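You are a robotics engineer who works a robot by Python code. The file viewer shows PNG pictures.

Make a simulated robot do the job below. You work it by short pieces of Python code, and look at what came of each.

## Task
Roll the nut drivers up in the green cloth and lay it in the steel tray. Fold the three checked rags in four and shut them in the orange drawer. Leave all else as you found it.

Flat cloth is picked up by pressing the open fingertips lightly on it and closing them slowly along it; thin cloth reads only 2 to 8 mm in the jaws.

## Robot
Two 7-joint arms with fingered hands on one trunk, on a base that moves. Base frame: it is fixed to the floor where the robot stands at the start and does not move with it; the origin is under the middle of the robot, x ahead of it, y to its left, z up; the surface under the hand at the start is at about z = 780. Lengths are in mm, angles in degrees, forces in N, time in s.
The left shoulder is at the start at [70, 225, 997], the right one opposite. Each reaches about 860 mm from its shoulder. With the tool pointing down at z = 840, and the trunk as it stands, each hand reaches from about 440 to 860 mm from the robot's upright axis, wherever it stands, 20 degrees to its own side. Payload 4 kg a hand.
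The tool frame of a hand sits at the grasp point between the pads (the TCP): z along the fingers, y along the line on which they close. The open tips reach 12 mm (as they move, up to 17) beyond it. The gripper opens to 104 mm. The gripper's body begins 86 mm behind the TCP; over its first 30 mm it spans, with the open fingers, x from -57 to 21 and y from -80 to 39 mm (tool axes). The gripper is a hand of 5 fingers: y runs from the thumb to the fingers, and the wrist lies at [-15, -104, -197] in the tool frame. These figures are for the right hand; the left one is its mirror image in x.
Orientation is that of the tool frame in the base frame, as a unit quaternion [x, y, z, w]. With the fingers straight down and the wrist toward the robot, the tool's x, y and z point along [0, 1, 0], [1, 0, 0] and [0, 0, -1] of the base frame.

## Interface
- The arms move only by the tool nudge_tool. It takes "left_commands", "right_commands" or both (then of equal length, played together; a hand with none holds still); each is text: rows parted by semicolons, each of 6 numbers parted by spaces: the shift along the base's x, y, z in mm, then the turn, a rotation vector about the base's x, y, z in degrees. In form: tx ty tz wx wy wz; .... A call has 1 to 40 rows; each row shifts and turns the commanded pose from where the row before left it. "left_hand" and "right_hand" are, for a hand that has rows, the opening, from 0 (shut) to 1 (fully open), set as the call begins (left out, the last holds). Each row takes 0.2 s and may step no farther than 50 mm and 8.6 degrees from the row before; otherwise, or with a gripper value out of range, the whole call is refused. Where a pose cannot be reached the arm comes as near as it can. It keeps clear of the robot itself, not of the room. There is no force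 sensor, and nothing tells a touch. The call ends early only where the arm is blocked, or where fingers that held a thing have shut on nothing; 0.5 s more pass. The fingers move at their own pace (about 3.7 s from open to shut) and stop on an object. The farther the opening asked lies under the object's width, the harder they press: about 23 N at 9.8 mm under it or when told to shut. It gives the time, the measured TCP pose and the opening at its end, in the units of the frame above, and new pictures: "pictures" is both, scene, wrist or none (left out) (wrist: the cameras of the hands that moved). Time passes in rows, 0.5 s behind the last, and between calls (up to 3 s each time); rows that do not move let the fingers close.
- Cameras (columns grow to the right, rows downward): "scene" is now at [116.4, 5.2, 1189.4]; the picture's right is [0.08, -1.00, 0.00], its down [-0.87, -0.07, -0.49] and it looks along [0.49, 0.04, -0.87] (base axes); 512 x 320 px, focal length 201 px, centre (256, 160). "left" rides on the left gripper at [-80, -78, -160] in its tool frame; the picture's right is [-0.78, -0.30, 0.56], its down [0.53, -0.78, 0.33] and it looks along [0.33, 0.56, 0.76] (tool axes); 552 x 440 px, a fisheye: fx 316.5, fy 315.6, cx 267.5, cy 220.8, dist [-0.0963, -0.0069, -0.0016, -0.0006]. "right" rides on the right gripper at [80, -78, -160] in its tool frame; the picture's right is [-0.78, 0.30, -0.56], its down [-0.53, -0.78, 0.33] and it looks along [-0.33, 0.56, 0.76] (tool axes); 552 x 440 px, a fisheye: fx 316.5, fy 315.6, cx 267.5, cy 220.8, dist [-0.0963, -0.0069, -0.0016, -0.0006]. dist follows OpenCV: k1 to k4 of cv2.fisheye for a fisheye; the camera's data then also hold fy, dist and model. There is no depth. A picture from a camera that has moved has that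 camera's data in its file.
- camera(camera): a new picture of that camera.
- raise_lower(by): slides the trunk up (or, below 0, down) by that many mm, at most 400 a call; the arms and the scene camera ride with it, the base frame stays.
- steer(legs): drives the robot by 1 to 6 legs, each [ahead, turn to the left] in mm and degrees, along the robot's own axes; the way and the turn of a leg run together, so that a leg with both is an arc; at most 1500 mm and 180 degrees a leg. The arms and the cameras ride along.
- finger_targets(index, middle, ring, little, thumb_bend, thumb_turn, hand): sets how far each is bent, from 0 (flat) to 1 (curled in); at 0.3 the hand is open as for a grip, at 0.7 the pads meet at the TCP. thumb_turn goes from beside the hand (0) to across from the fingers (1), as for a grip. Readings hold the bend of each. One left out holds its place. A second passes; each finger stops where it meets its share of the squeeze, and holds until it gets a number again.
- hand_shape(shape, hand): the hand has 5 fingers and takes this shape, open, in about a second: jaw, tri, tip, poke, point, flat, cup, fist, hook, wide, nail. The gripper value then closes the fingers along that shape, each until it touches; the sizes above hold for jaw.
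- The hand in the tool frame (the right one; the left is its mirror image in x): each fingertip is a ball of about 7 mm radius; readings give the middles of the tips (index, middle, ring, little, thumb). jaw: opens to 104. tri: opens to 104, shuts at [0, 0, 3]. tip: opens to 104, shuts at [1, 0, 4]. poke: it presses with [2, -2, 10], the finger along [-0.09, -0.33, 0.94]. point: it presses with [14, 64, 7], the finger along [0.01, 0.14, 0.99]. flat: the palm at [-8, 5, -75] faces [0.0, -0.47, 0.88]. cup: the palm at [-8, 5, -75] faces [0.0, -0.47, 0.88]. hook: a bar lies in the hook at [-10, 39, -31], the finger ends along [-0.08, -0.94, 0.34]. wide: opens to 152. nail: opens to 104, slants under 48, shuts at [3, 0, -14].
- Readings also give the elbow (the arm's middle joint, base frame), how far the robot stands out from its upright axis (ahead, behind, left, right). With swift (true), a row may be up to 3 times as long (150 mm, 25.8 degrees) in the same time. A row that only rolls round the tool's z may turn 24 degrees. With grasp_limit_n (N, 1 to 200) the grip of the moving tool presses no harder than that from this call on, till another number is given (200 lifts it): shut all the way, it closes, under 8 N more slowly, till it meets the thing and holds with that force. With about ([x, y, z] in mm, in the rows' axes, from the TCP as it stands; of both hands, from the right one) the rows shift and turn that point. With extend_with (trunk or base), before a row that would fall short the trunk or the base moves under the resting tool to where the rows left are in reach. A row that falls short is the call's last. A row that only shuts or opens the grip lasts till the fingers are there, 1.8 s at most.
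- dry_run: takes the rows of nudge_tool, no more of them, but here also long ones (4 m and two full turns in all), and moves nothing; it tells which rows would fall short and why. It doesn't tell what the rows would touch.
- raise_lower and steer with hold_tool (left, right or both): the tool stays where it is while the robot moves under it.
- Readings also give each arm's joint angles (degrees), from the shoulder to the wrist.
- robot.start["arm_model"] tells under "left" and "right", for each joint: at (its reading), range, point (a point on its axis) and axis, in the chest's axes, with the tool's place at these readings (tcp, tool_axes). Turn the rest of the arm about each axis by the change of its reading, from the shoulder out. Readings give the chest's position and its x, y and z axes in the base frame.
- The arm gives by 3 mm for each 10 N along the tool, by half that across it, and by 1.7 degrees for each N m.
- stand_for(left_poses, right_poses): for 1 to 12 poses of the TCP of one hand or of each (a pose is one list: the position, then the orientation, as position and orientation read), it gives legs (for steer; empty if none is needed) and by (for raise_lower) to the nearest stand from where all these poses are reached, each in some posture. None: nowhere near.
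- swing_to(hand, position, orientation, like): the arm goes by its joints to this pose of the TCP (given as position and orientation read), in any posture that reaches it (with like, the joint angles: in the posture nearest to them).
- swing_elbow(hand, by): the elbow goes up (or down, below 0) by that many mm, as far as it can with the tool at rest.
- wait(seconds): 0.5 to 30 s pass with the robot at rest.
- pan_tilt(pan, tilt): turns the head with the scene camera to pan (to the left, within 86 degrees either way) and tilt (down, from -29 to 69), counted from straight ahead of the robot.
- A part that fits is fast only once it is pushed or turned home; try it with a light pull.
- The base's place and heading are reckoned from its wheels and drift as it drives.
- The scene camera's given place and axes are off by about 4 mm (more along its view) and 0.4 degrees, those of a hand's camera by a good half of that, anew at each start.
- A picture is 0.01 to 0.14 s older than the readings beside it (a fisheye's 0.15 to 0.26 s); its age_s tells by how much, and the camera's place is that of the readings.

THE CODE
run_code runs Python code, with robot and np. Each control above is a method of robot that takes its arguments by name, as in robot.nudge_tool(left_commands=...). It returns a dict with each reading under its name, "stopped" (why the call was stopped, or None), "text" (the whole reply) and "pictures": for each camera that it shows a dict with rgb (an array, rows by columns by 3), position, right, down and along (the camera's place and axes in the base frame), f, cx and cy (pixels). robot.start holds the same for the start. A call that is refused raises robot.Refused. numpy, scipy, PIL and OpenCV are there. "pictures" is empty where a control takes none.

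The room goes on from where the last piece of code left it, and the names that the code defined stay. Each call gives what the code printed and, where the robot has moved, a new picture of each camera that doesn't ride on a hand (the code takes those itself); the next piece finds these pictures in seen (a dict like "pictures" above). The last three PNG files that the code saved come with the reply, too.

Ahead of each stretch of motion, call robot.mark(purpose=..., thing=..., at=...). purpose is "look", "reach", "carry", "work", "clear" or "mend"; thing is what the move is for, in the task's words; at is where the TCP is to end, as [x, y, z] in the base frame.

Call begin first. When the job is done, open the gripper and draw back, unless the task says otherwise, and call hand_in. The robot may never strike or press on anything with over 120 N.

Request:
begin()

```text
The code runs in /workdir/runs/start0.
t: 0.0
left_position: [482.6, 374.1, 901.9]
left_orientation: [0.707, 0.707, -0.001, -0.001]
left_grip_width: 103.6
left_shape: jaw
left_bend: [0.3, 0.3, 0.3, 0.3, 0.3, 0.97]
left_fingertips: [[-5.6, 57.9, 3.3], [10.4, 58.8, 3.9], [27.2, 60.4, -0.3], [43.1, 57.5, -19.2], [-0.3, -59.4, 1.4]]
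left_joint angles: [40.1, 61.2, -5.0, 118.1, 63.6, -102.0, 27.4]
left_elbow: [189.0, 513.0, 887.0]
right_position: [598.8, -168.8, 902.4]
right_orientation: [0.707, 0.707, 0.0, 0.0]
right_grip_width: 103.6
right_shape: jaw
right_bend: [0.3, 0.3, 0.3, 0.3, 0.3, 0.97]
right_fingertips: [[6.0, 58.1, 2.6], [-10.7, 59.8, 4.6], [-27.3, 59.2, 0.5], [-43.1, 56.8, -18.3], [0.3, -58.9, 2.3]]
right_joint angles: [82.7, 39.0, -61.6, 101.0, -122.9, 93.3, -127.6]
right_elbow: [336.0, -419.0, 972.0]
trunk travel left (down, up): [-492.0, 448.0]
robot x, y, heading: [-0.8, 0.1, -0.1]
stands out: [680.0, 270.0, 590.0, 500.0]
chest position: [0.2, 0.1, 996.8]
chest axes: [[1.0, 0.0, -0.0002], [0.0, 1.0, -0.0001], [0.0002, 0.0001, 1.0]]
head pan, tilt: [4.4, 60.8]
at 0 s; pictures: scene
```

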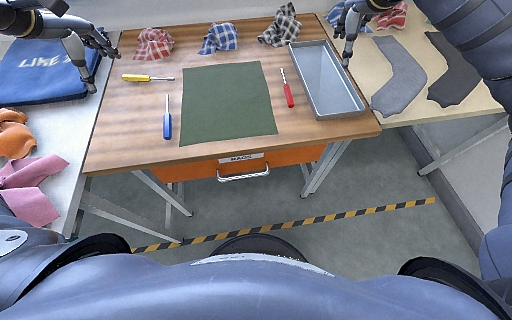

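```python
import numpy as np, cv2, json
from PIL import Image
print(robot.start.keys())
for k,v in robot.start.items():
    if k not in('pictures',): print(k, v)
p=robot.start['pictures']['scene']
print({k:v for k,v in p.items() if k!='rgb'})
def save(p,name,s=3):
    im=Image.fromarray(p['rgb'].astype(np.uint8))
    im=im.resize((int(im.width*s),int(im.height*s)),Image.LANCZOS)
    im.save(name)
save(p,'scene.png')
L=robot.camera(camera='left'); R=robot.camera(camera='right')
print(L['pictures'].keys())
pl=L['pictures']['left']; pr=R['pictures']['right']
print({k:v for k,v in pl.items() if k!='rgb'})
print({k:v for k,v in pr.items() if k!='rgb'})
save(pl,'l.png',2); save(pr,'r.png',2)
```

```text
dict_keys(['stopped', 'text', 't', 'left_position', 'left_orientation', 'left_grip_width', 'left_shape', 'left_bend', 'left_fingertips', 'left_joint angles', 'left_elbow', 'right_position', 'right_orientation', 'right_grip_width', 'right_shape', 'right_bend', 'right_fingertips', 'right_joint angles', 'right_elbow', 'trunk travel left (down, up)', 'robot x, y, heading', 'stands out', 'chest position', 'chest axes', 'head pan, tilt', 'pictures', 'arm_model'])
stopped None
text t: 0.0
left_position: [482.6, 374.1, 901.9]
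left_orientation: [0.707, 0.707, -0.001, -0.001]
left_grip_width: 103.6
left_shape: jaw
left_bend: [0.3, 0.3, 0.3, 0.3, 0.3, 0.97]
left_fingertips: [[-5.6, 57.9, 3.3], [10.4, 58.8, 3.9], [27.2, 60.4, -0.3], [43.1, 57.5, -19.2], [-0.3, -59.4, 1.4]]
left_joint angles: [40.1, 61.2, -5.0, 118.1, 63.6, -102.0, 27.4]
left_elbow: [189.0, 513.0, 887.0]
right_position: [598.8, -168.8, 902.4]
right_orientation: [0.707, 0.707, 0.0, 0.0]
right_grip_width: 103.6
right_shape: jaw
right_bend: [0.3, 0.3, 0.3, 0.3, 0.3, 0.97]
right_fingertips: [[6.0, 58.1, 2.6], [-10.7, 59.8, 4.6], [-27.3, 59.2, 0.5], [-43.1, 56.8, -18.3], [0.3, -58.9, 2.3]]
right_joint angles: [82.7, 39.0, -61.6, 101.0, -122.9, 93.3, -127.6]
right_elbow: [336.0, -419.0, 972.0]
trunk travel left (down, up): [-492.0, 448.0]
robot x, y, heading: [-0.8, 0.1, -0.1]
stands out: [680.0, 270.0, 590.0, 500.0]
chest position: [0.2, 0.1, 996.8]
chest axes: [[1.0, 0.0, -0.0002], [0.0, 1.0, -0.0001], [0.0002, 0.0001, 1.0]]
head pan, tilt: [4.4, 60.8]
t 0.0
left_position [482.6, 374.1, 901.9]
left_orientation [0.707, 0.707, -0.001, -0.001]
left_grip_width 103.6
left_shape jaw
left_bend [0.3, 0.3, 0.3, 0.3, 0.3, 0.97]
left_fingertips [[-5.6, 57.9, 3.3], [10.4, 58.8, 3.9], [27.2, 60.4, -0.3], [43.1, 57.5, -19.2], [-0.3, -59.4, 1.4]]
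left_joint angles [40.1, 61.2, -5.0, 118.1, 63.6, -102.0, 27.4]
left_elbow [189.0, 513.0, 887.0]
right_position [598.8, -168.8, 902.4]
right_orientation [0.707, 0.707, 0.0, 0.0]
right_grip_width 103.6
right_shape jaw
right_bend [0.3, 0.3, 0.3, 0.3, 0.3, 0.97]
right_fingertips [[6.0, 58.1, 2.6], [-10.7, 59.8, 4.6], [-27.3, 59.2, 0.5], [-43.1, 56.8, -18.3], [0.3, -58.9, 2.3]]
right_joint angles [82.7, 39.0, -61.6, 101.0, -122.9, 93.3, -127.6]
right_elbow [336.0, -419.0, 972.0]
trunk travel left (down, up) [-492.0, 448.0]
robot x, y, heading [-0.8, 0.1, -0.1]
stands out [680.0, 270.0, 590.0, 500.0]
chest position [0.2, 0.1, 996.8]
chest axes [[1.0, 0.0, -0.0002], [0.0, 1.0, -0.0001], [0.0002, 0.0001, 1.0]]
head pan, tilt [4.4, 60.8]
arm_model {'left': {'at': [40.11, 61.19, -4.96, 118.1, 63.64, -102.02, 27.39], 'range': [[-66.0, 170.0], [-23.0, 147.0], [-147.0, 147.0], [2.0, 144.0], [-164.0, 164.0], [-115.0, 115.0], [-172.0, 172.0]], 'point': [[69.8, 154.9, 0.1], [69.8, 224.9, 0.1], [100.6, 311.7, -36.4], [188.5, 513.2, -109.8], [258.1, 483.7, -42.5], [378.0, 389.0, 102.7], [411.0, 389.0, 58.7]], 'axis': [[0.0, -1.0, -0.0001], [0.7647, -0.0001, 0.6443], [-0.3105, -0.8763, 0.3685], [0.4963, -0.48, -0.7233], [-0.5688, 0.4496, -0.6887], [-0.3672, -0.8881, -0.2764], [-0.6013, -0.0001, 0.7991]], 'slides': [False, False, False, False, False, False, False], 'tcp': [482.3, 374.0, -94.6], 'tool_axes': [[-0.0004, 1.0, -0.0002], [1.0, 0.0004, -0.0007], [-0.0007, -0.0002, -1.0]]}, 'right': {'at': [82.66, 39.04, -61.57, 100.96, -122.88, 93.29, -127.63], 'range': [[-66.0, 170.0], [-23.0, 147.0], [-147.0, 147.0], [2.0, 144.0], [-164.0, 164.0], [-115.0, 115.0], [-172.0, 172.0]], 'point': [[69.8, -155.1, 0.1], [69.8, -225.1, 0.1], [146.1, -287.4, -9.8], [336.3, -419.3, -24.6], [398.6, -350.6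, 15.9], [494.0, -184.0, 103.0], [527.1, -184.0, 59.1]], 'axis': [[0.0, -1.0, -0.0001], [-0.1275, 0.0001, -0.9918], [0.7704, -0.6298, -0.0991], [-0.1852, -0.3699, 0.9104], [0.4525, 0.7903, 0.4132], [-0.632, 0.611, -0.4767], [0.6022, 0.0, -0.7984]], 'slides': [False, False, False, False, False, False, False], 'tcp': [598.5, -169.0, -94.2], 'tool_axes': [[0.0005, 1.0, 0.0004], [1.0, -0.0005, 0.0005], [0.0005, 0.0004, -1.0]]}}
{'position': array([ 116.4,    5.2, 1189.4]), 'right': array([ 7.71e-02, -9.97e-01,  1.00e-04]), 'down': array([-0.8701, -0.0673, -0.4883]), 'along': array([ 0.4868,  0.0376, -0.8727]), 'f': 201.0, 'cx': 256.0, 'cy': 160.0, 'age_s': 0.117}
dict_keys(['left'])
{'position': array([ 404.8,  293.8, 1062.3]), 'right': array([-0.2975, -0.7766, -0.5553]), 'down': array([-0.7773,  0.5348, -0.3313]), 'along': array([ 0.5543,  0.3331, -0.7628]), 'f': 316.5, 'cx': 267.5, 'cy': 220.8, 'fy': 315.6, 'dist': array([-0.0963, -0.0069, -0.0016, -0.0006]), 'model': 'fisheye', 'age_s': 0.187}
{'position': array([ 519.7,  -87. , 1061.8]), 'right': array([ 0.2955, -0.7762,  0.557 ]), 'down': array([-0.7778, -0.534 , -0.3315]), 'along': array([ 0.5547, -0.3352, -0.7615]), 'f': 316.5, 'cx': 267.5, 'cy': 220.8, 'fy': 315.6, 'dist': array([-0.0963, -0.0069, -0.0016, -0.0006]), 'model': 'fisheye', 'age_s': 0.169}
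at 0 s; pictures: scene.png, l.png, r.png
```

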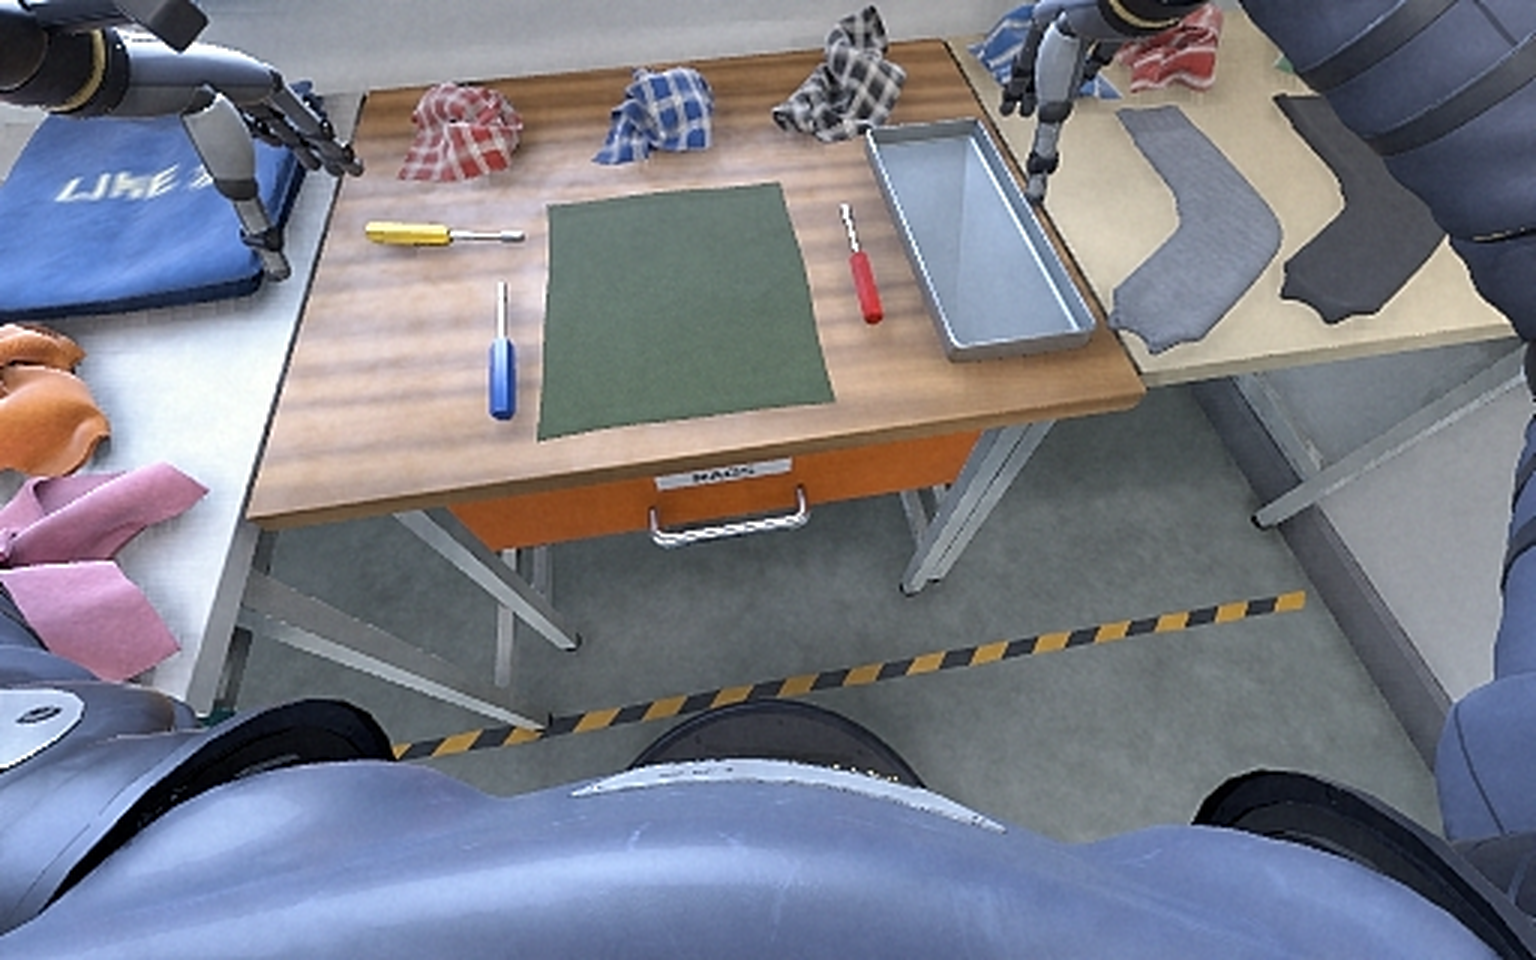

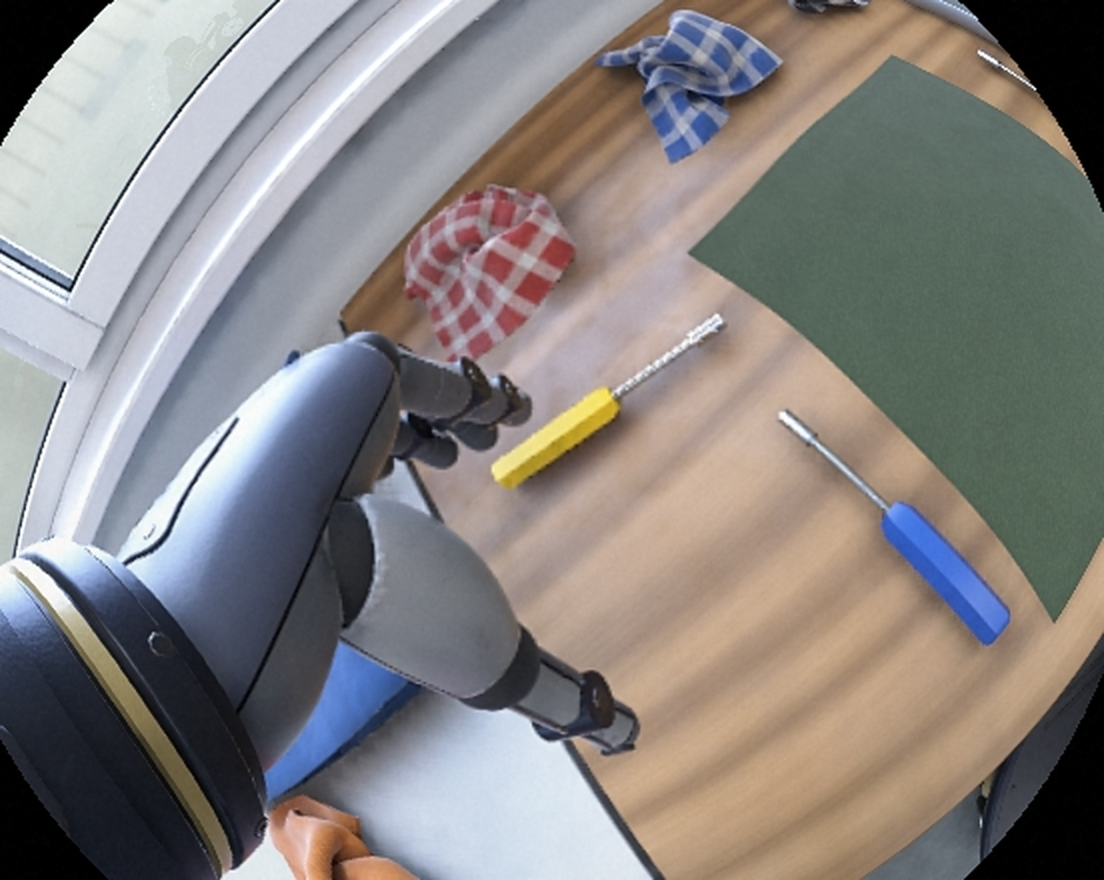

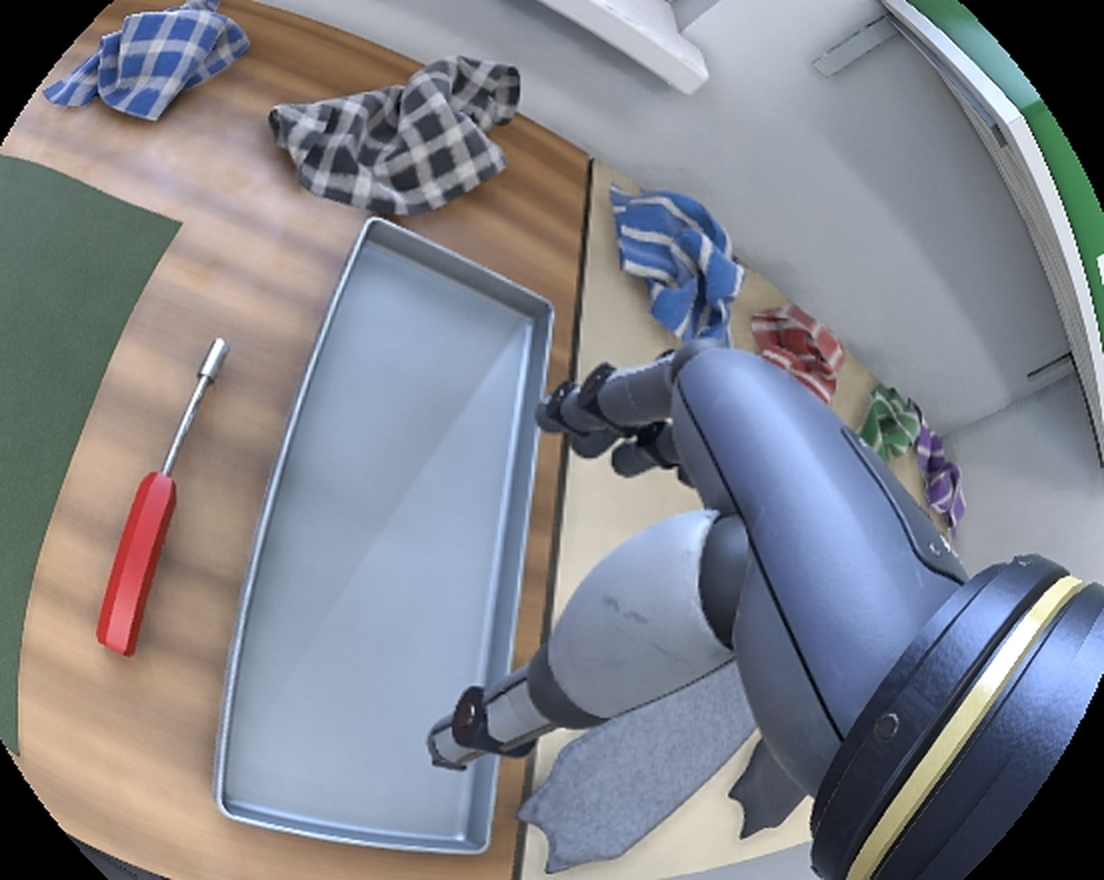

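```python
from scipy.spatial.transform import Rotation as Rot
def proj(p,P):
    P=np.asarray(P,float); d=P-p['position']
    x=d@p['right']; y=d@p['down']; z=d@p['along']
    if p.get('model')=='fisheye':
        r=np.hypot(x,y); th=np.arctan2(r,z); k=p['dist']
        thd=th*(1+k[0]*th**2+k[1]*th**4+k[2]*th**6+k[3]*th**8)
        s=thd/np.maximum(r,1e-9)
        u=p['f']*x*s+p['cx']; v=p['fy']*y*s+p['cy']
        bad=th>1.25
    else:
        u=p['f']*x/z+p['cx']; v=p['f']*y/z+p['cy']; bad=z<=0
    u=np.where(bad,-1e4,u); v=np.where(bad,-1e4,v)
    return np.stack([u,v],-1)
def ray(p,u,v):
    if p.get('model')=='fisheye':
        a=(u-p['cx'])/p['f']; b=(v-p['cy'])/p['fy']; thd=np.hypot(a,b); k=p['dist']; th=thd
        for i in range(30):
            th=thd/(1+k[0]*th**2+k[1]*th**4+k[2]*th**6+k[3]*th**8)
        s=np.sin(th)/max(thd,1e-9)
        d=a*s*p['right']+b*s*p['down']+np.cos(th)*p['along']
    else:
        d=(u-p['cx'])/p['f']*p['right']+(v-p['cy'])/p['f']*p['down']+p['along']
    return d/np.linalg.norm(d)
def hit(p,u,v,z=780):
    d=ray(p,u,v); t=(z-p['position'][2])/d[2]; return p['position']+t*d
def tri(obs):
    A=np.zeros((3,3)); b=np.zeros(3)
    for p,u,v in obs:
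        d=ray(p,u,v); M=np.eye(3)-np.outer(d,d); A+=M; b+=M@p['position']
    X=np.linalg.solve(A,b)
    res=[np.linalg.norm(np.cross(X-p['position'],ray(p,u,v))) for p,u,v in obs]
    return X.round(1),np.round(res,1)
def top(p,x0=330,x1=950,y0=-330,y1=520,z=780,s=1.5,grid=50,name=None,raw=False):
    H=int((x1-x0)*s); W=int((y1-y0)*s)
    X=x1-(np.arange(H)+.5)/s; Y=y1-(np.arange(W)+.5)/s
    XX,YY=np.meshgrid(X,Y,indexing='ij')
    uv=proj(p,np.stack([XX,YY,np.full_like(XX,z)],-1)).astype(np.float32)
    im=cv2.remap(p['rgb'].astype(np.uint8),uv[...,0],uv[...,1],cv2.INTER_CUBIC)
    if raw: return im
    im=im.copy()
    if grid:
        ov=im.copy()
        for x in range(int(np.ceil(x0/grid)*grid),int(x1)+1,grid):
            r=int((x1-x)*s); cv2.line(ov,(0,r),(W,r),(255,255,0),1)
        for y in range(int(np.ceil(y0/grid)*grid),int(y1)+1,grid):
            c=int((y1-y)*s); cv2.line(ov,(c,0),(c,H),(255,255,0),1)
        im=cv2.addWeighted(ov,.35,im,.65,0)
        for x in range(int(np.ceil(x0/grid)*grid),int(x1)+1,grid):
            r=int((x1-x)*s); cv2.putText(im,str(x),(2,r-2),0,.45,(0,255,255),1)
        for y in range(int(np.ceil(y0/grid)*grid),int(y1)+1,grid):
            c=int((y1-y)*s); cv2.putText(im,str(y),(c+2,12),0,.45,(0,255,255),1)
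    if name: Image.fromarray(im).save(name)
    return im
p0=p; pl0=pl; pr0=pr
top(p,name='t0.png'); top(pl,name='t1.png'); top(pr,name='t2.png')
# triangulate green cloth corners
print(tri([(p,548/3,205/3),(pl,689/2,253/2)]))
print(tri([(p,780/3,182/3),(pl,892/2,55/2),(pr,183/2,222/2)]))
print(tri([(p,538/3,440/3),(pl,1056/2,623/2)]))
print(tri([(p,835/3,401/3),(pr,18/2,756/2)]))
```

```text
(array([662.4, 280. , 776. ]), array([1.3, 1.3]))
(array([714.2,  37.5, 779.6]), array([1.3, 2.1, 1.3]))
(array([367.8, 212.8, 777.7]), array([1.2, 1.2]))
(array([419.9, -28.4, 785.9]), array([1.5, 1.5]))
at 0 s; pictures: t0.png, t1.png, t2.png
```

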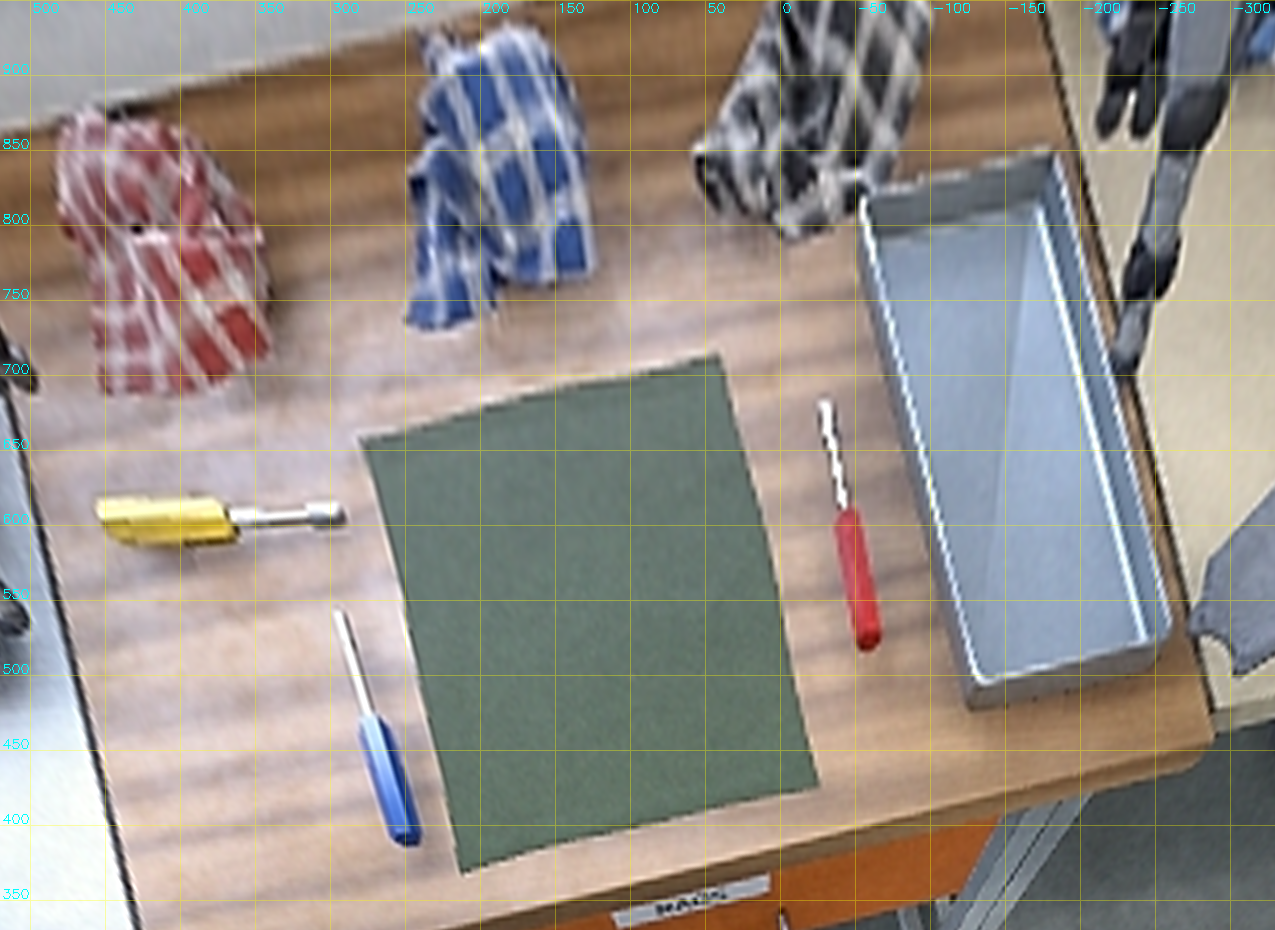

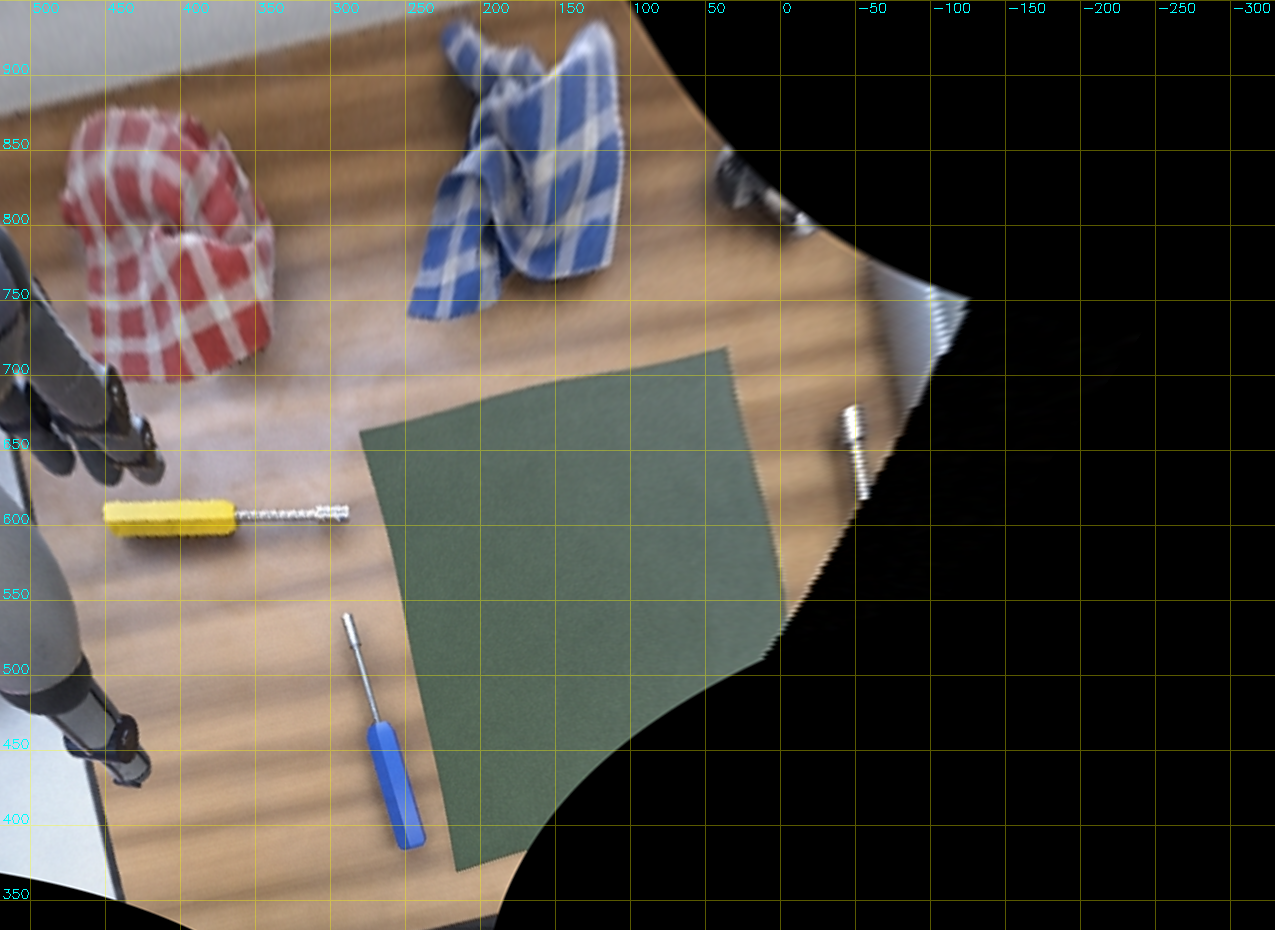

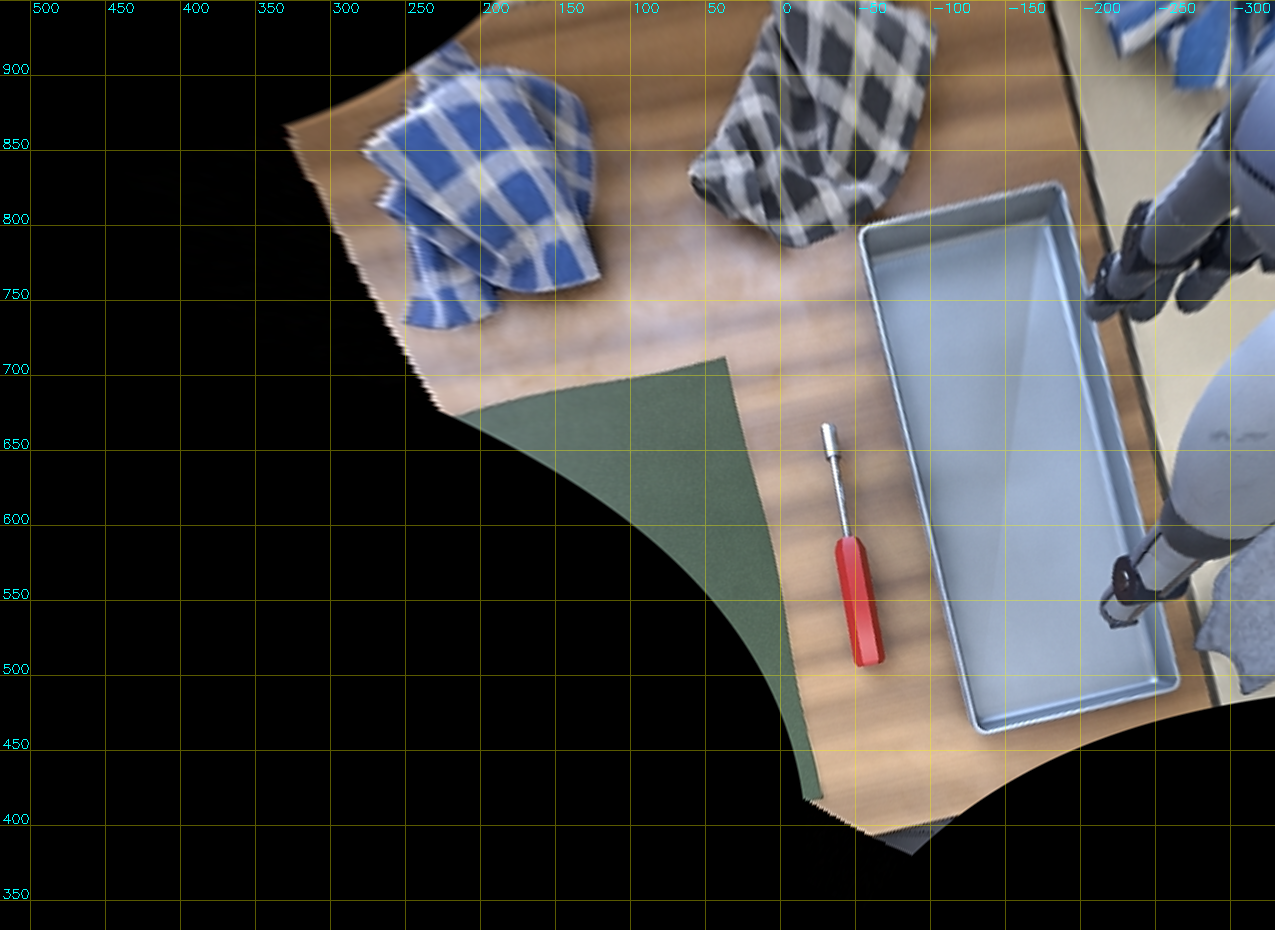

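```python
for n,(u,v) in dict(FL=(247,517),FR=(1145,391),BL=(365,92),BR=(945,40)).items(): print(n,hit(p0,u/3,v/3).round(0))
def crop(p,u0,v0,u1,v1,s,name,grid=10):
    im=p['rgb'].astype(np.uint8)[v0:v1,u0:u1]
    im=cv2.resize(im,None,fx=s,fy=s,interpolation=cv2.INTER_CUBIC)
    if grid:
        for u in range(int(np.ceil(u0/grid)*grid),u1,grid):
            c=int((u-u0+.5)*s); cv2.line(im,(c,0),(c,8),(255,255,0),1); 
            if u%(2*grid)==0: cv2.putText(im,str(u),(c-10,20),0,.4,(255,255,0),1)
        for v in range(int(np.ceil(v0/grid)*grid),v1,grid):
            r=int((v-v0+.5)*s); cv2.line(im,(0,r),(8,r),(255,255,0),1)
            if v%(2*grid)==0: cv2.putText(im,str(v),(10,r+4),0,.4,(255,255,0),1)
    if name: Image.fromarray(im).save(name)
    return im
def avg(cam,n=6):
    ps=[robot.camera(camera=cam)['pictures'][cam] for i in range(n)]
    q=dict(ps[-1]); q['rgb']=np.mean([x['rgb'].astype(float) for x in ps],0).round().astype(np.uint8); return q
s0=avg('scene'); 
crop(s0,130,120,350,210,6,'c0.png')
crop(s0,110,0,380,150,5,'c1.png')
print(robot.camera(camera='scene')['text'])
```

```text
FL [283. 411. 780.]
FR [ 456. -289.  780.]
BL [846. 553. 780.]
BR [1024. -158.  780.]
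taken
at 0 s; pictures: c0.png, c1.png
```

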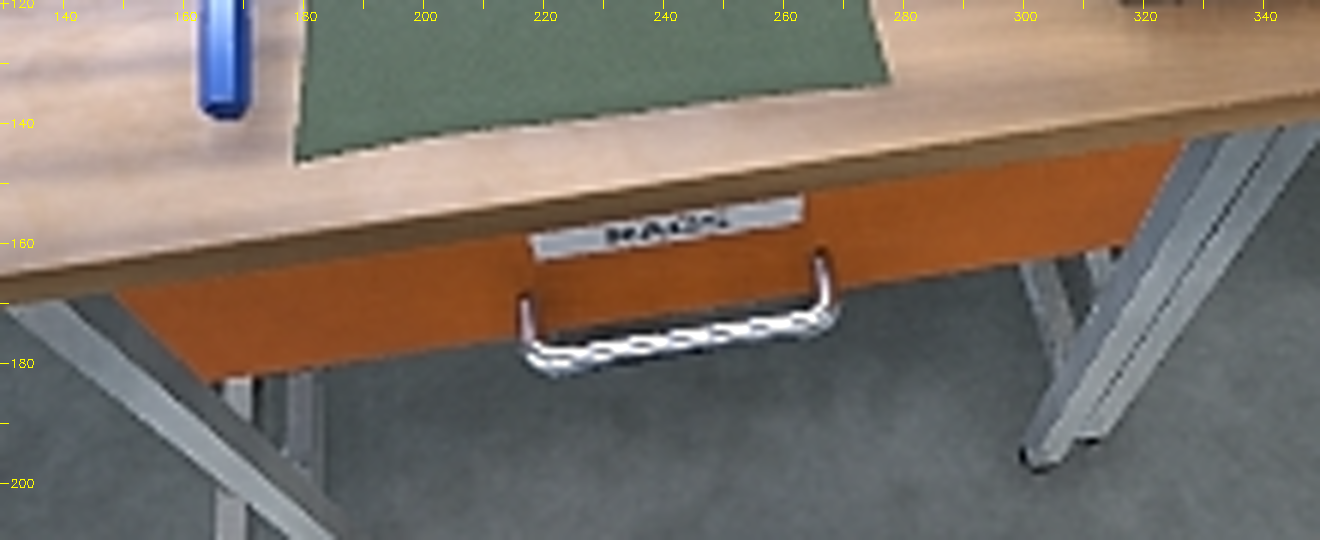

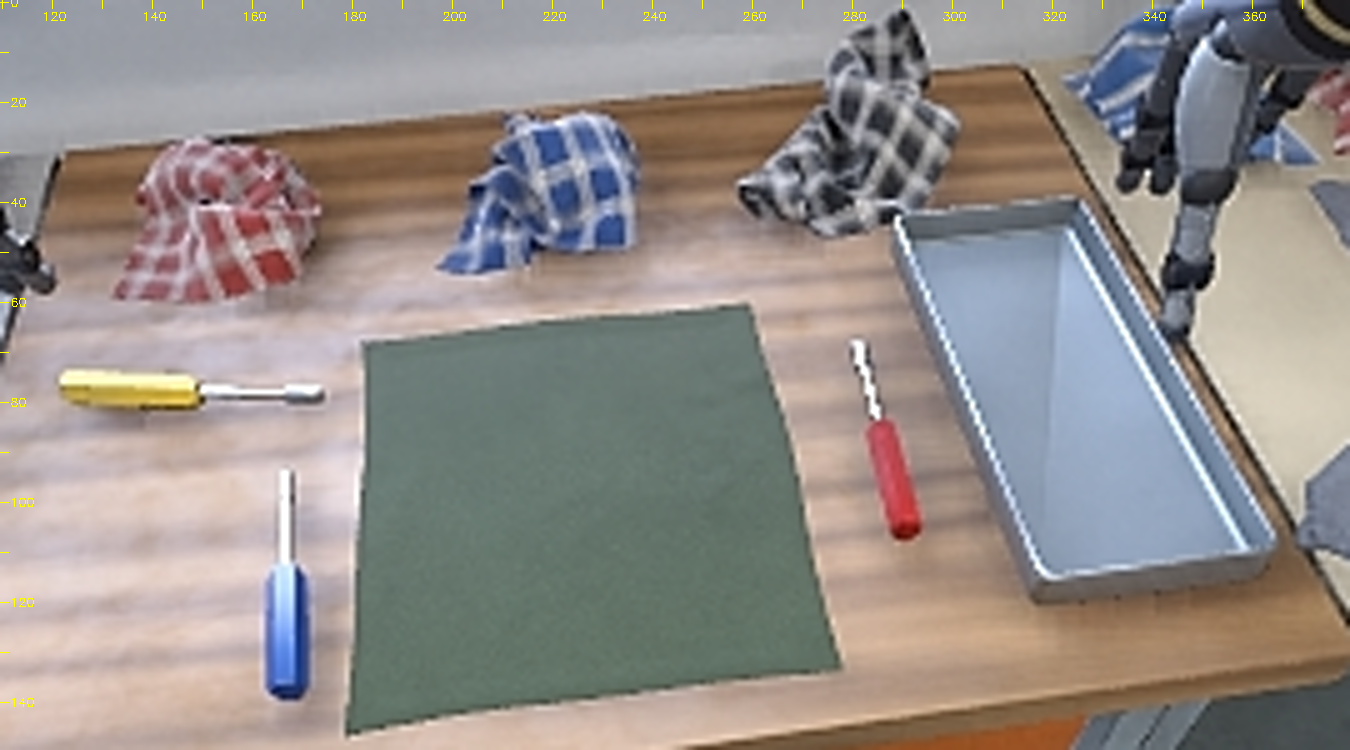

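```python
from scipy.optimize import least_squares
AM=robot.start['arm_model']
def fk(side,q,full=False):
    m=AM[side]; R=np.eye(3); t=np.zeros(3); pts=[]
    for i in range(7):
        a=np.array(m['axis'][i]); a=a/np.linalg.norm(a); pt=np.array(m['point'][i])
        pts.append(R@pt+t)
        Ri=Rot.from_rotvec(a*np.radians(q[i]-m['at'][i])).as_matrix()
        ti=pt-Ri@pt
        t=R@ti+t; R=R@Ri
    P=R@np.array(m['tcp'])+t; A=R@np.array(m['tool_axes']).T
    return (P,A,pts) if full else (P,A)
def ik(side,P,A,q0=None,marg=3):
    m=AM[side]; lo,hi=np.array(m['range']).T; lo=lo+marg; hi=hi-marg
    q0=np.clip(m['at'] if q0 is None else q0,lo+.1,hi-.1)
    def f(q):
        p,a=fk(side,q); return np.r_[p-P,200*Rot.from_matrix(a@A.T).as_rotvec(),0.005*(q-q0)]
    r=least_squares(f,q0,bounds=(lo,hi),max_nfev=60)
    return r.x,np.linalg.norm(r.fun[:6])
R0=np.array([[0,1,0],[1,0,0],[0,0,-1]],float).T
def Rz(a): return Rot.from_euler('z',a,degrees=True).as_matrix()
def Ry(a): return Rot.from_euler('y',a,degrees=True).as_matrix()
def Rx(a): return Rot.from_euler('x',a,degrees=True).as_matrix()
import time
t0=time.time()
for ch in (997,1100):
  for yaw in (0,-45,-90):
    print('chest',ch,'yaw',yaw,'left hand; rows y, cols x 350..900')
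    for y in (250,120,0,-120):
        row=''
        for x in range(350,901,50):
            q,e=ik('left',np.array([x,y,790-ch]),Rz(yaw)@R0); row+=' o' if e<2 else ' .'
        print('%5d'%y,row)
print(time.time()-t0)
```

```text
chest 997 yaw 0 left hand; rows y, cols x 350..900
  250  . . o o o o o o o o . .
  120  . . o o o o o o o o . .
    0  o o o o o o o o o . . .
 -120  o o o o o o o o . . . .
chest 997 yaw -45 left hand; rows y, cols x 350..900
  250  . o o o o o o o o . . .
  120  . o o o o o o o o . . .
    0  o o o o o o o o o . . .
 -120  o o o o o o o o . . . .
chest 997 yaw -90 left hand; rows y, cols x 350..900
  250  o o o o o o o . . . . .
  120  o o o o o o o . . . . .
    0  o o o o o o o . . . . .
 -120  o o o o o o o . . . . .
chest 1100 yaw 0 left hand; rows y, cols x 350..900
  250  . o o o o o o o o o . .
  120  . o o o o o o o o o . .
    0  o o o o o o o o o . . .
 -120  o o o o o o o o . . . .
chest 1100 yaw -45 left hand; rows y, cols x 350..900
  250  o o o o o o o o o . . .
  120  . o o o o o o o o . . .
    0  o o o o o o o o o . . .
 -120  o o o o o o o o . . . .
chest 1100 yaw -90 left hand; rows y, cols x 350..900
  250  o o o o o o o . . . . .
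  120  o o o o o o o . . . . .
    0  o o o o o o o . . . . .
 -120  o o o o o o . . . . . .
20.872624158859253
at 0 s; pictures: none, as the robot has not moved
```

```python
def ik(side,P,A,q0=None,marg=3,it=60):
    m=AM[side]; lo,hi=np.array(m['range']).T; lo=lo+marg; hi=hi-marg
    q=np.clip(np.array(m['at'] if q0 is None else q0,float),lo,hi)
    ax0=np.array(m['axis']); ax0/=np.linalg.norm(ax0,axis=1)[:,None]; pt0=np.array(m['point']); at=np.array(m['at'])
    for k in range(it):
        R=np.eye(3); t=np.zeros(3); axs=[];pts=[]
        for i in range(7):
            axs.append(R@ax0[i]); pts.append(R@pt0[i]+t)
            Ri=cv2.Rodrigues(ax0[i]*np.radians(q[i]-at[i]))[0]
            t=R@(pt0[i]-Ri@pt0[i])+t; R=R@Ri
        p=R@np.array(m['tcp'])+t; a=R@np.array(m['tool_axes']).T
        e=np.r_[P-p,200*cv2.Rodrigues(A@a.T)[0].ravel()]
        n=np.linalg.norm(e)
        if n<.3: break
        axs=np.array(axs); J=np.vstack([np.cross(axs,p-np.array(pts)).T,200*axs.T])
        e=e*min(1,80/n); free=np.ones(7)
        for _ in range(3):
            Jf=J*free; dq=np.degrees(Jf.T@np.linalg.solve(Jf@Jf.T+100*np.eye(6),e))
            bad=((q<=lo+1e-6)&(dq<0))|((q>=hi-1e-6)&(dq>0))
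            if not bad.any(): break
            free[bad]=0
        q=np.clip(q+dq,lo,hi)
    return q,n
def ori(yaw=0,tilt=0,roll=0):
    # tilt>0: fingers point forward; roll>0: top of the hand leans to the right
    return Rz(yaw)@Ry(-tilt)@Rx(roll)@R0
for ch in (997,1060,1120):
    print('chest',ch)
    for n,P,A in [('blue',(470,150,792),ori(-90)),('yel',(680,235,792),ori(-14)),('flap',(415,90,790),ori(-15)),('flap0',(415,100,790),ori(0)),
                  ('t+30',(520,55,805),ori(0,30,-15)),('t-70',(560,55,815),ori(0,-70,-15)),('t-70f',(680,55,815),ori(0,-70,-15)),('t-50f',(680,55,815),ori(0,-50,-15)),
                  ('rag',(850,225,800),ori(0,25)),('ragm',(850,0,800),ori(-15,30)),('drawer',(280,0,660),ori(-60,0))]:
        q,e=ik('left',np.array(P)-[0,0,ch],A); print('  ',n,round(e,1),q.round(0),fk('left',q,True)[2][3].round(0))
for n,(u,v) in dict(postL=(217,169),postR=(266,162),botL=(163,183),botR=(317,160),topL=(148,168),topR=(327,143)).items():
    d=ray(s0,u,v); c=s0['position']; U=Rz(14)[:,0]
    print(n,[(uu,(Rz(-14)@(c+d*(uu-c@U)/(d@U))).round(0)[1:]) for uu in (375,390,405)])
```

```text
chest 997
   blue 0.1 [ 46.  36. -29. 106.  86. -98. -39.] [ 277.  411. -177.]
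   yel 0.0 [ 58.  31. -34.  80.  45. -81.  11.] [ 323.  383. -141.]
   flap 0.3 [  45.   30.  -46.  138.   36. -110.   53.] [ 287.  378. -196.]
   flap0 0.0 [  60.   35.  -62.  139.   40. -112.   79.] [ 317.  401. -132.]
   t+30 0.0 [ 29.  25. -43. 132.  -3. -79.  57.] [ 231.  354. -258.]
   t-70 0.3 [  90.   -1. -101.   18.  123. -112.   35.] [399. 200.  -5.]
   t-70f 210.3 [  83.  -18. -120.    5.  139. -112.   11.] [374. 106. -49.]
   t-50f 151.4 [104. -20. -54.   5.  68. -89.   2.] [363.  97.  83.]
   rag 0.1 [ 66.  15. -35.  46.  21. -43.  19.] [ 371.  297. -115.]
   ragm 0.1 [ 71.  -5. -44.  31.  21. -30.  21.] [385. 184. -90.]
   drawer 0.3 [ 16.  27. -58. 141.  24. -85.  14.] [ 164.  361. -286.]
chest 1060
   blue 0.0 [ 38.  37. -30. 105.  82. -92. -45.] [ 252.  413. -201.]
   yel 0.1 [ 51.  30. -34.  79.  42. -75.   9.] [ 307.  380. -170.]
   flap 0.0 [  33.   32.  -48.  136.   24. -101.   49.] [ 240.  385. -234.]
   flap0 0.0 [  35.   30.  -52.  137.   18. -111.   62.] [ 251.  375. -233.]
   t+30 0.2 [ 18.  24. -41. 127. -10. -67.  55.] [ 177.  346. -288.]
   t-70 1.9 [  81.   -6.  -68.    7.   87. -111.   28.] [393. 171. -42.]
   t-70f 285.8 [  91.    1.  -79.   43.   84. -105.    6.] [400. 214.  12.]
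   t-50f 56.3 [ 91. -13. -49.   5.  60. -92.  14.] [387. 133.  17.]
   rag 0.0 [ 62.  13. -35.  40.  19. -34.  19.] [ 365.  287. -135.]
   ragm 0.1 [ 70.  -9. -44.  18.  21. -18.  19.] [380. 161. -95.]
   drawer 0.0 [  6.  28. -56. 133.  18. -74.   6.] [ 114.  366. -296.]
chest 1120
   blue 0.0 [ 33.  36. -32. 101.  78. -87. -51.] [ 232.  411. -220.]
   yel 0.0 [ 46.  28. -34.  75.  39. -68.   8.] [ 294.  372. -193.]
   flap 0.1 [ 23.  32. -48. 132.  15. -92.  45.] [ 194.  387. -260.]
   flap0 0.1 [  25.   30.  -52.  132.    8. -101.   59.] [ 204.  377. -261.]
   t+30 0.0 [  9.  21. -39. 121. -16. -55.  54.] [ 133.  332. -306.]
   t-70 10.6 [  80.  -13.  -62.    5.   76. -104.   18.] [384. 134. -48.]
   t-70f 196.9 [  78.   13.  -72.   57.   81. -104.   32.] [390. 279. -63.]
   t-50f 221.5 [ 85. -11. -45.  13.  56. -84.  15.] [391. 147. -12.]
   rag 0.0 [ 62.   9. -35.  28.  19. -24.  18.] [ 366.  267. -141.]
   ragm 12.9 [ 69. -10. -61.  10.  24.  -8.  32.] [ 373.  150. -107.]
   drawer 0.0 [  0.  27. -54. 124.  16. -63.   0.] [  82.  362. -300.]
postL [(375, array([ 41., 698.])), (390, array([ 45., 670.])), (405, array([ 48., 642.]))]
postR [(375, array([-95., 697.])), (390, array([-100.,  668.])), (405, array([-104.,  640.]))]
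botL [(375, array([199., 663.])), (390, array([212., 633.])), (405, array([224., 602.]))]
botR [(375, array([-253.,  661.])), (390, array([-267.,  631.])), (405, array([-280.,  601.]))]
topL [(375, array([198., 756.])), (390, array([210., 731.])), (405, array([223., 706.]))]
topR [(375, array([-256.,  752.])), (390, array([-269.,  727.])), (405, array([-282.,  701.]))]
at 0 s; pictures: none, as the robot has not moved
```

```python
TW=Rz(14.0)   # table frame -> base frame
def B(P): return (TW@np.asarray(P,float))
robot.mark(purpose='reach',thing='nut drivers (square up to the table)',at=B([600,-169,960]).round().tolist())
r=robot.steer(legs=[[0,14.1]])
r=robot.raise_lower(by=60)
print(r['text'])
def toW(p):
    q=dict(p)
    for k in('position','right','down','along'): q[k]=TW.T@p[k]
    return q
def cam(c,n=4): return toW(avg(c,n))
S=cam('scene'); CL=cam('left'); CR=cam('right')
kw=dict(x0=350,x1=980,y0=-420,y1=380)
top(S,name='t0.png',**kw); top(CL,name='t1.png',**kw); top(CR,name='t2.png',**kw)
```

```text
t: 2.9
left_position: [376.1, 481.5, 960.9]
left_orientation: [0.614, 0.789, -0.001, -0.001]
left_grip_width: 103.6
left_shape: jaw
left_bend: [0.3, 0.3, 0.3, 0.3, 0.3, 0.97]
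left_fingertips: [[-5.6, 57.9, 3.3], [10.4, 58.8, 3.9], [27.2, 60.4, -0.3], [43.1, 57.5, -19.2], [-0.3, -59.4, 1.4]]
left_joint angles: [39.7, 61.1, -4.6, 118.2, 63.5, -102.0, 27.3]
left_elbow: [56.0, 544.0, 946.0]
right_position: [622.3, -17.2, 961.5]
right_orientation: [0.614, 0.789, 0.0, 0.0]
right_grip_width: 103.6
right_shape: jaw
right_bend: [0.3, 0.3, 0.3, 0.3, 0.3, 0.97]
right_fingertips: [[6.0, 58.1, 2.6], [-10.7, 59.8, 4.6], [-27.3, 59.2, 0.5], [-43.1, 56.8, -18.3], [0.3, -58.9, 2.3]]
right_joint angles: [82.6, 39.2, -61.6, 101.1, -122.9, 93.2, -127.6]
right_elbow: [429.0, -324.0, 1032.0]
trunk travel left (down, up): [-552.0, 388.0]
robot x, y, heading: [-0.4, -0.5, 14.1]
stands out: [680.0, 270.0, 590.0, 500.0]
chest position: [0.6, 0.3, 1057.1]
chest axes: [[0.9694, 0.2456, -0.0007], [-0.2456, 0.9694, -0.0001], [0.0006, 0.0003, 1.0]]
head pan, tilt: [4.4, 60.8]
at 3 s; pictures: scene, t0.png, t1.png, t2.png
```

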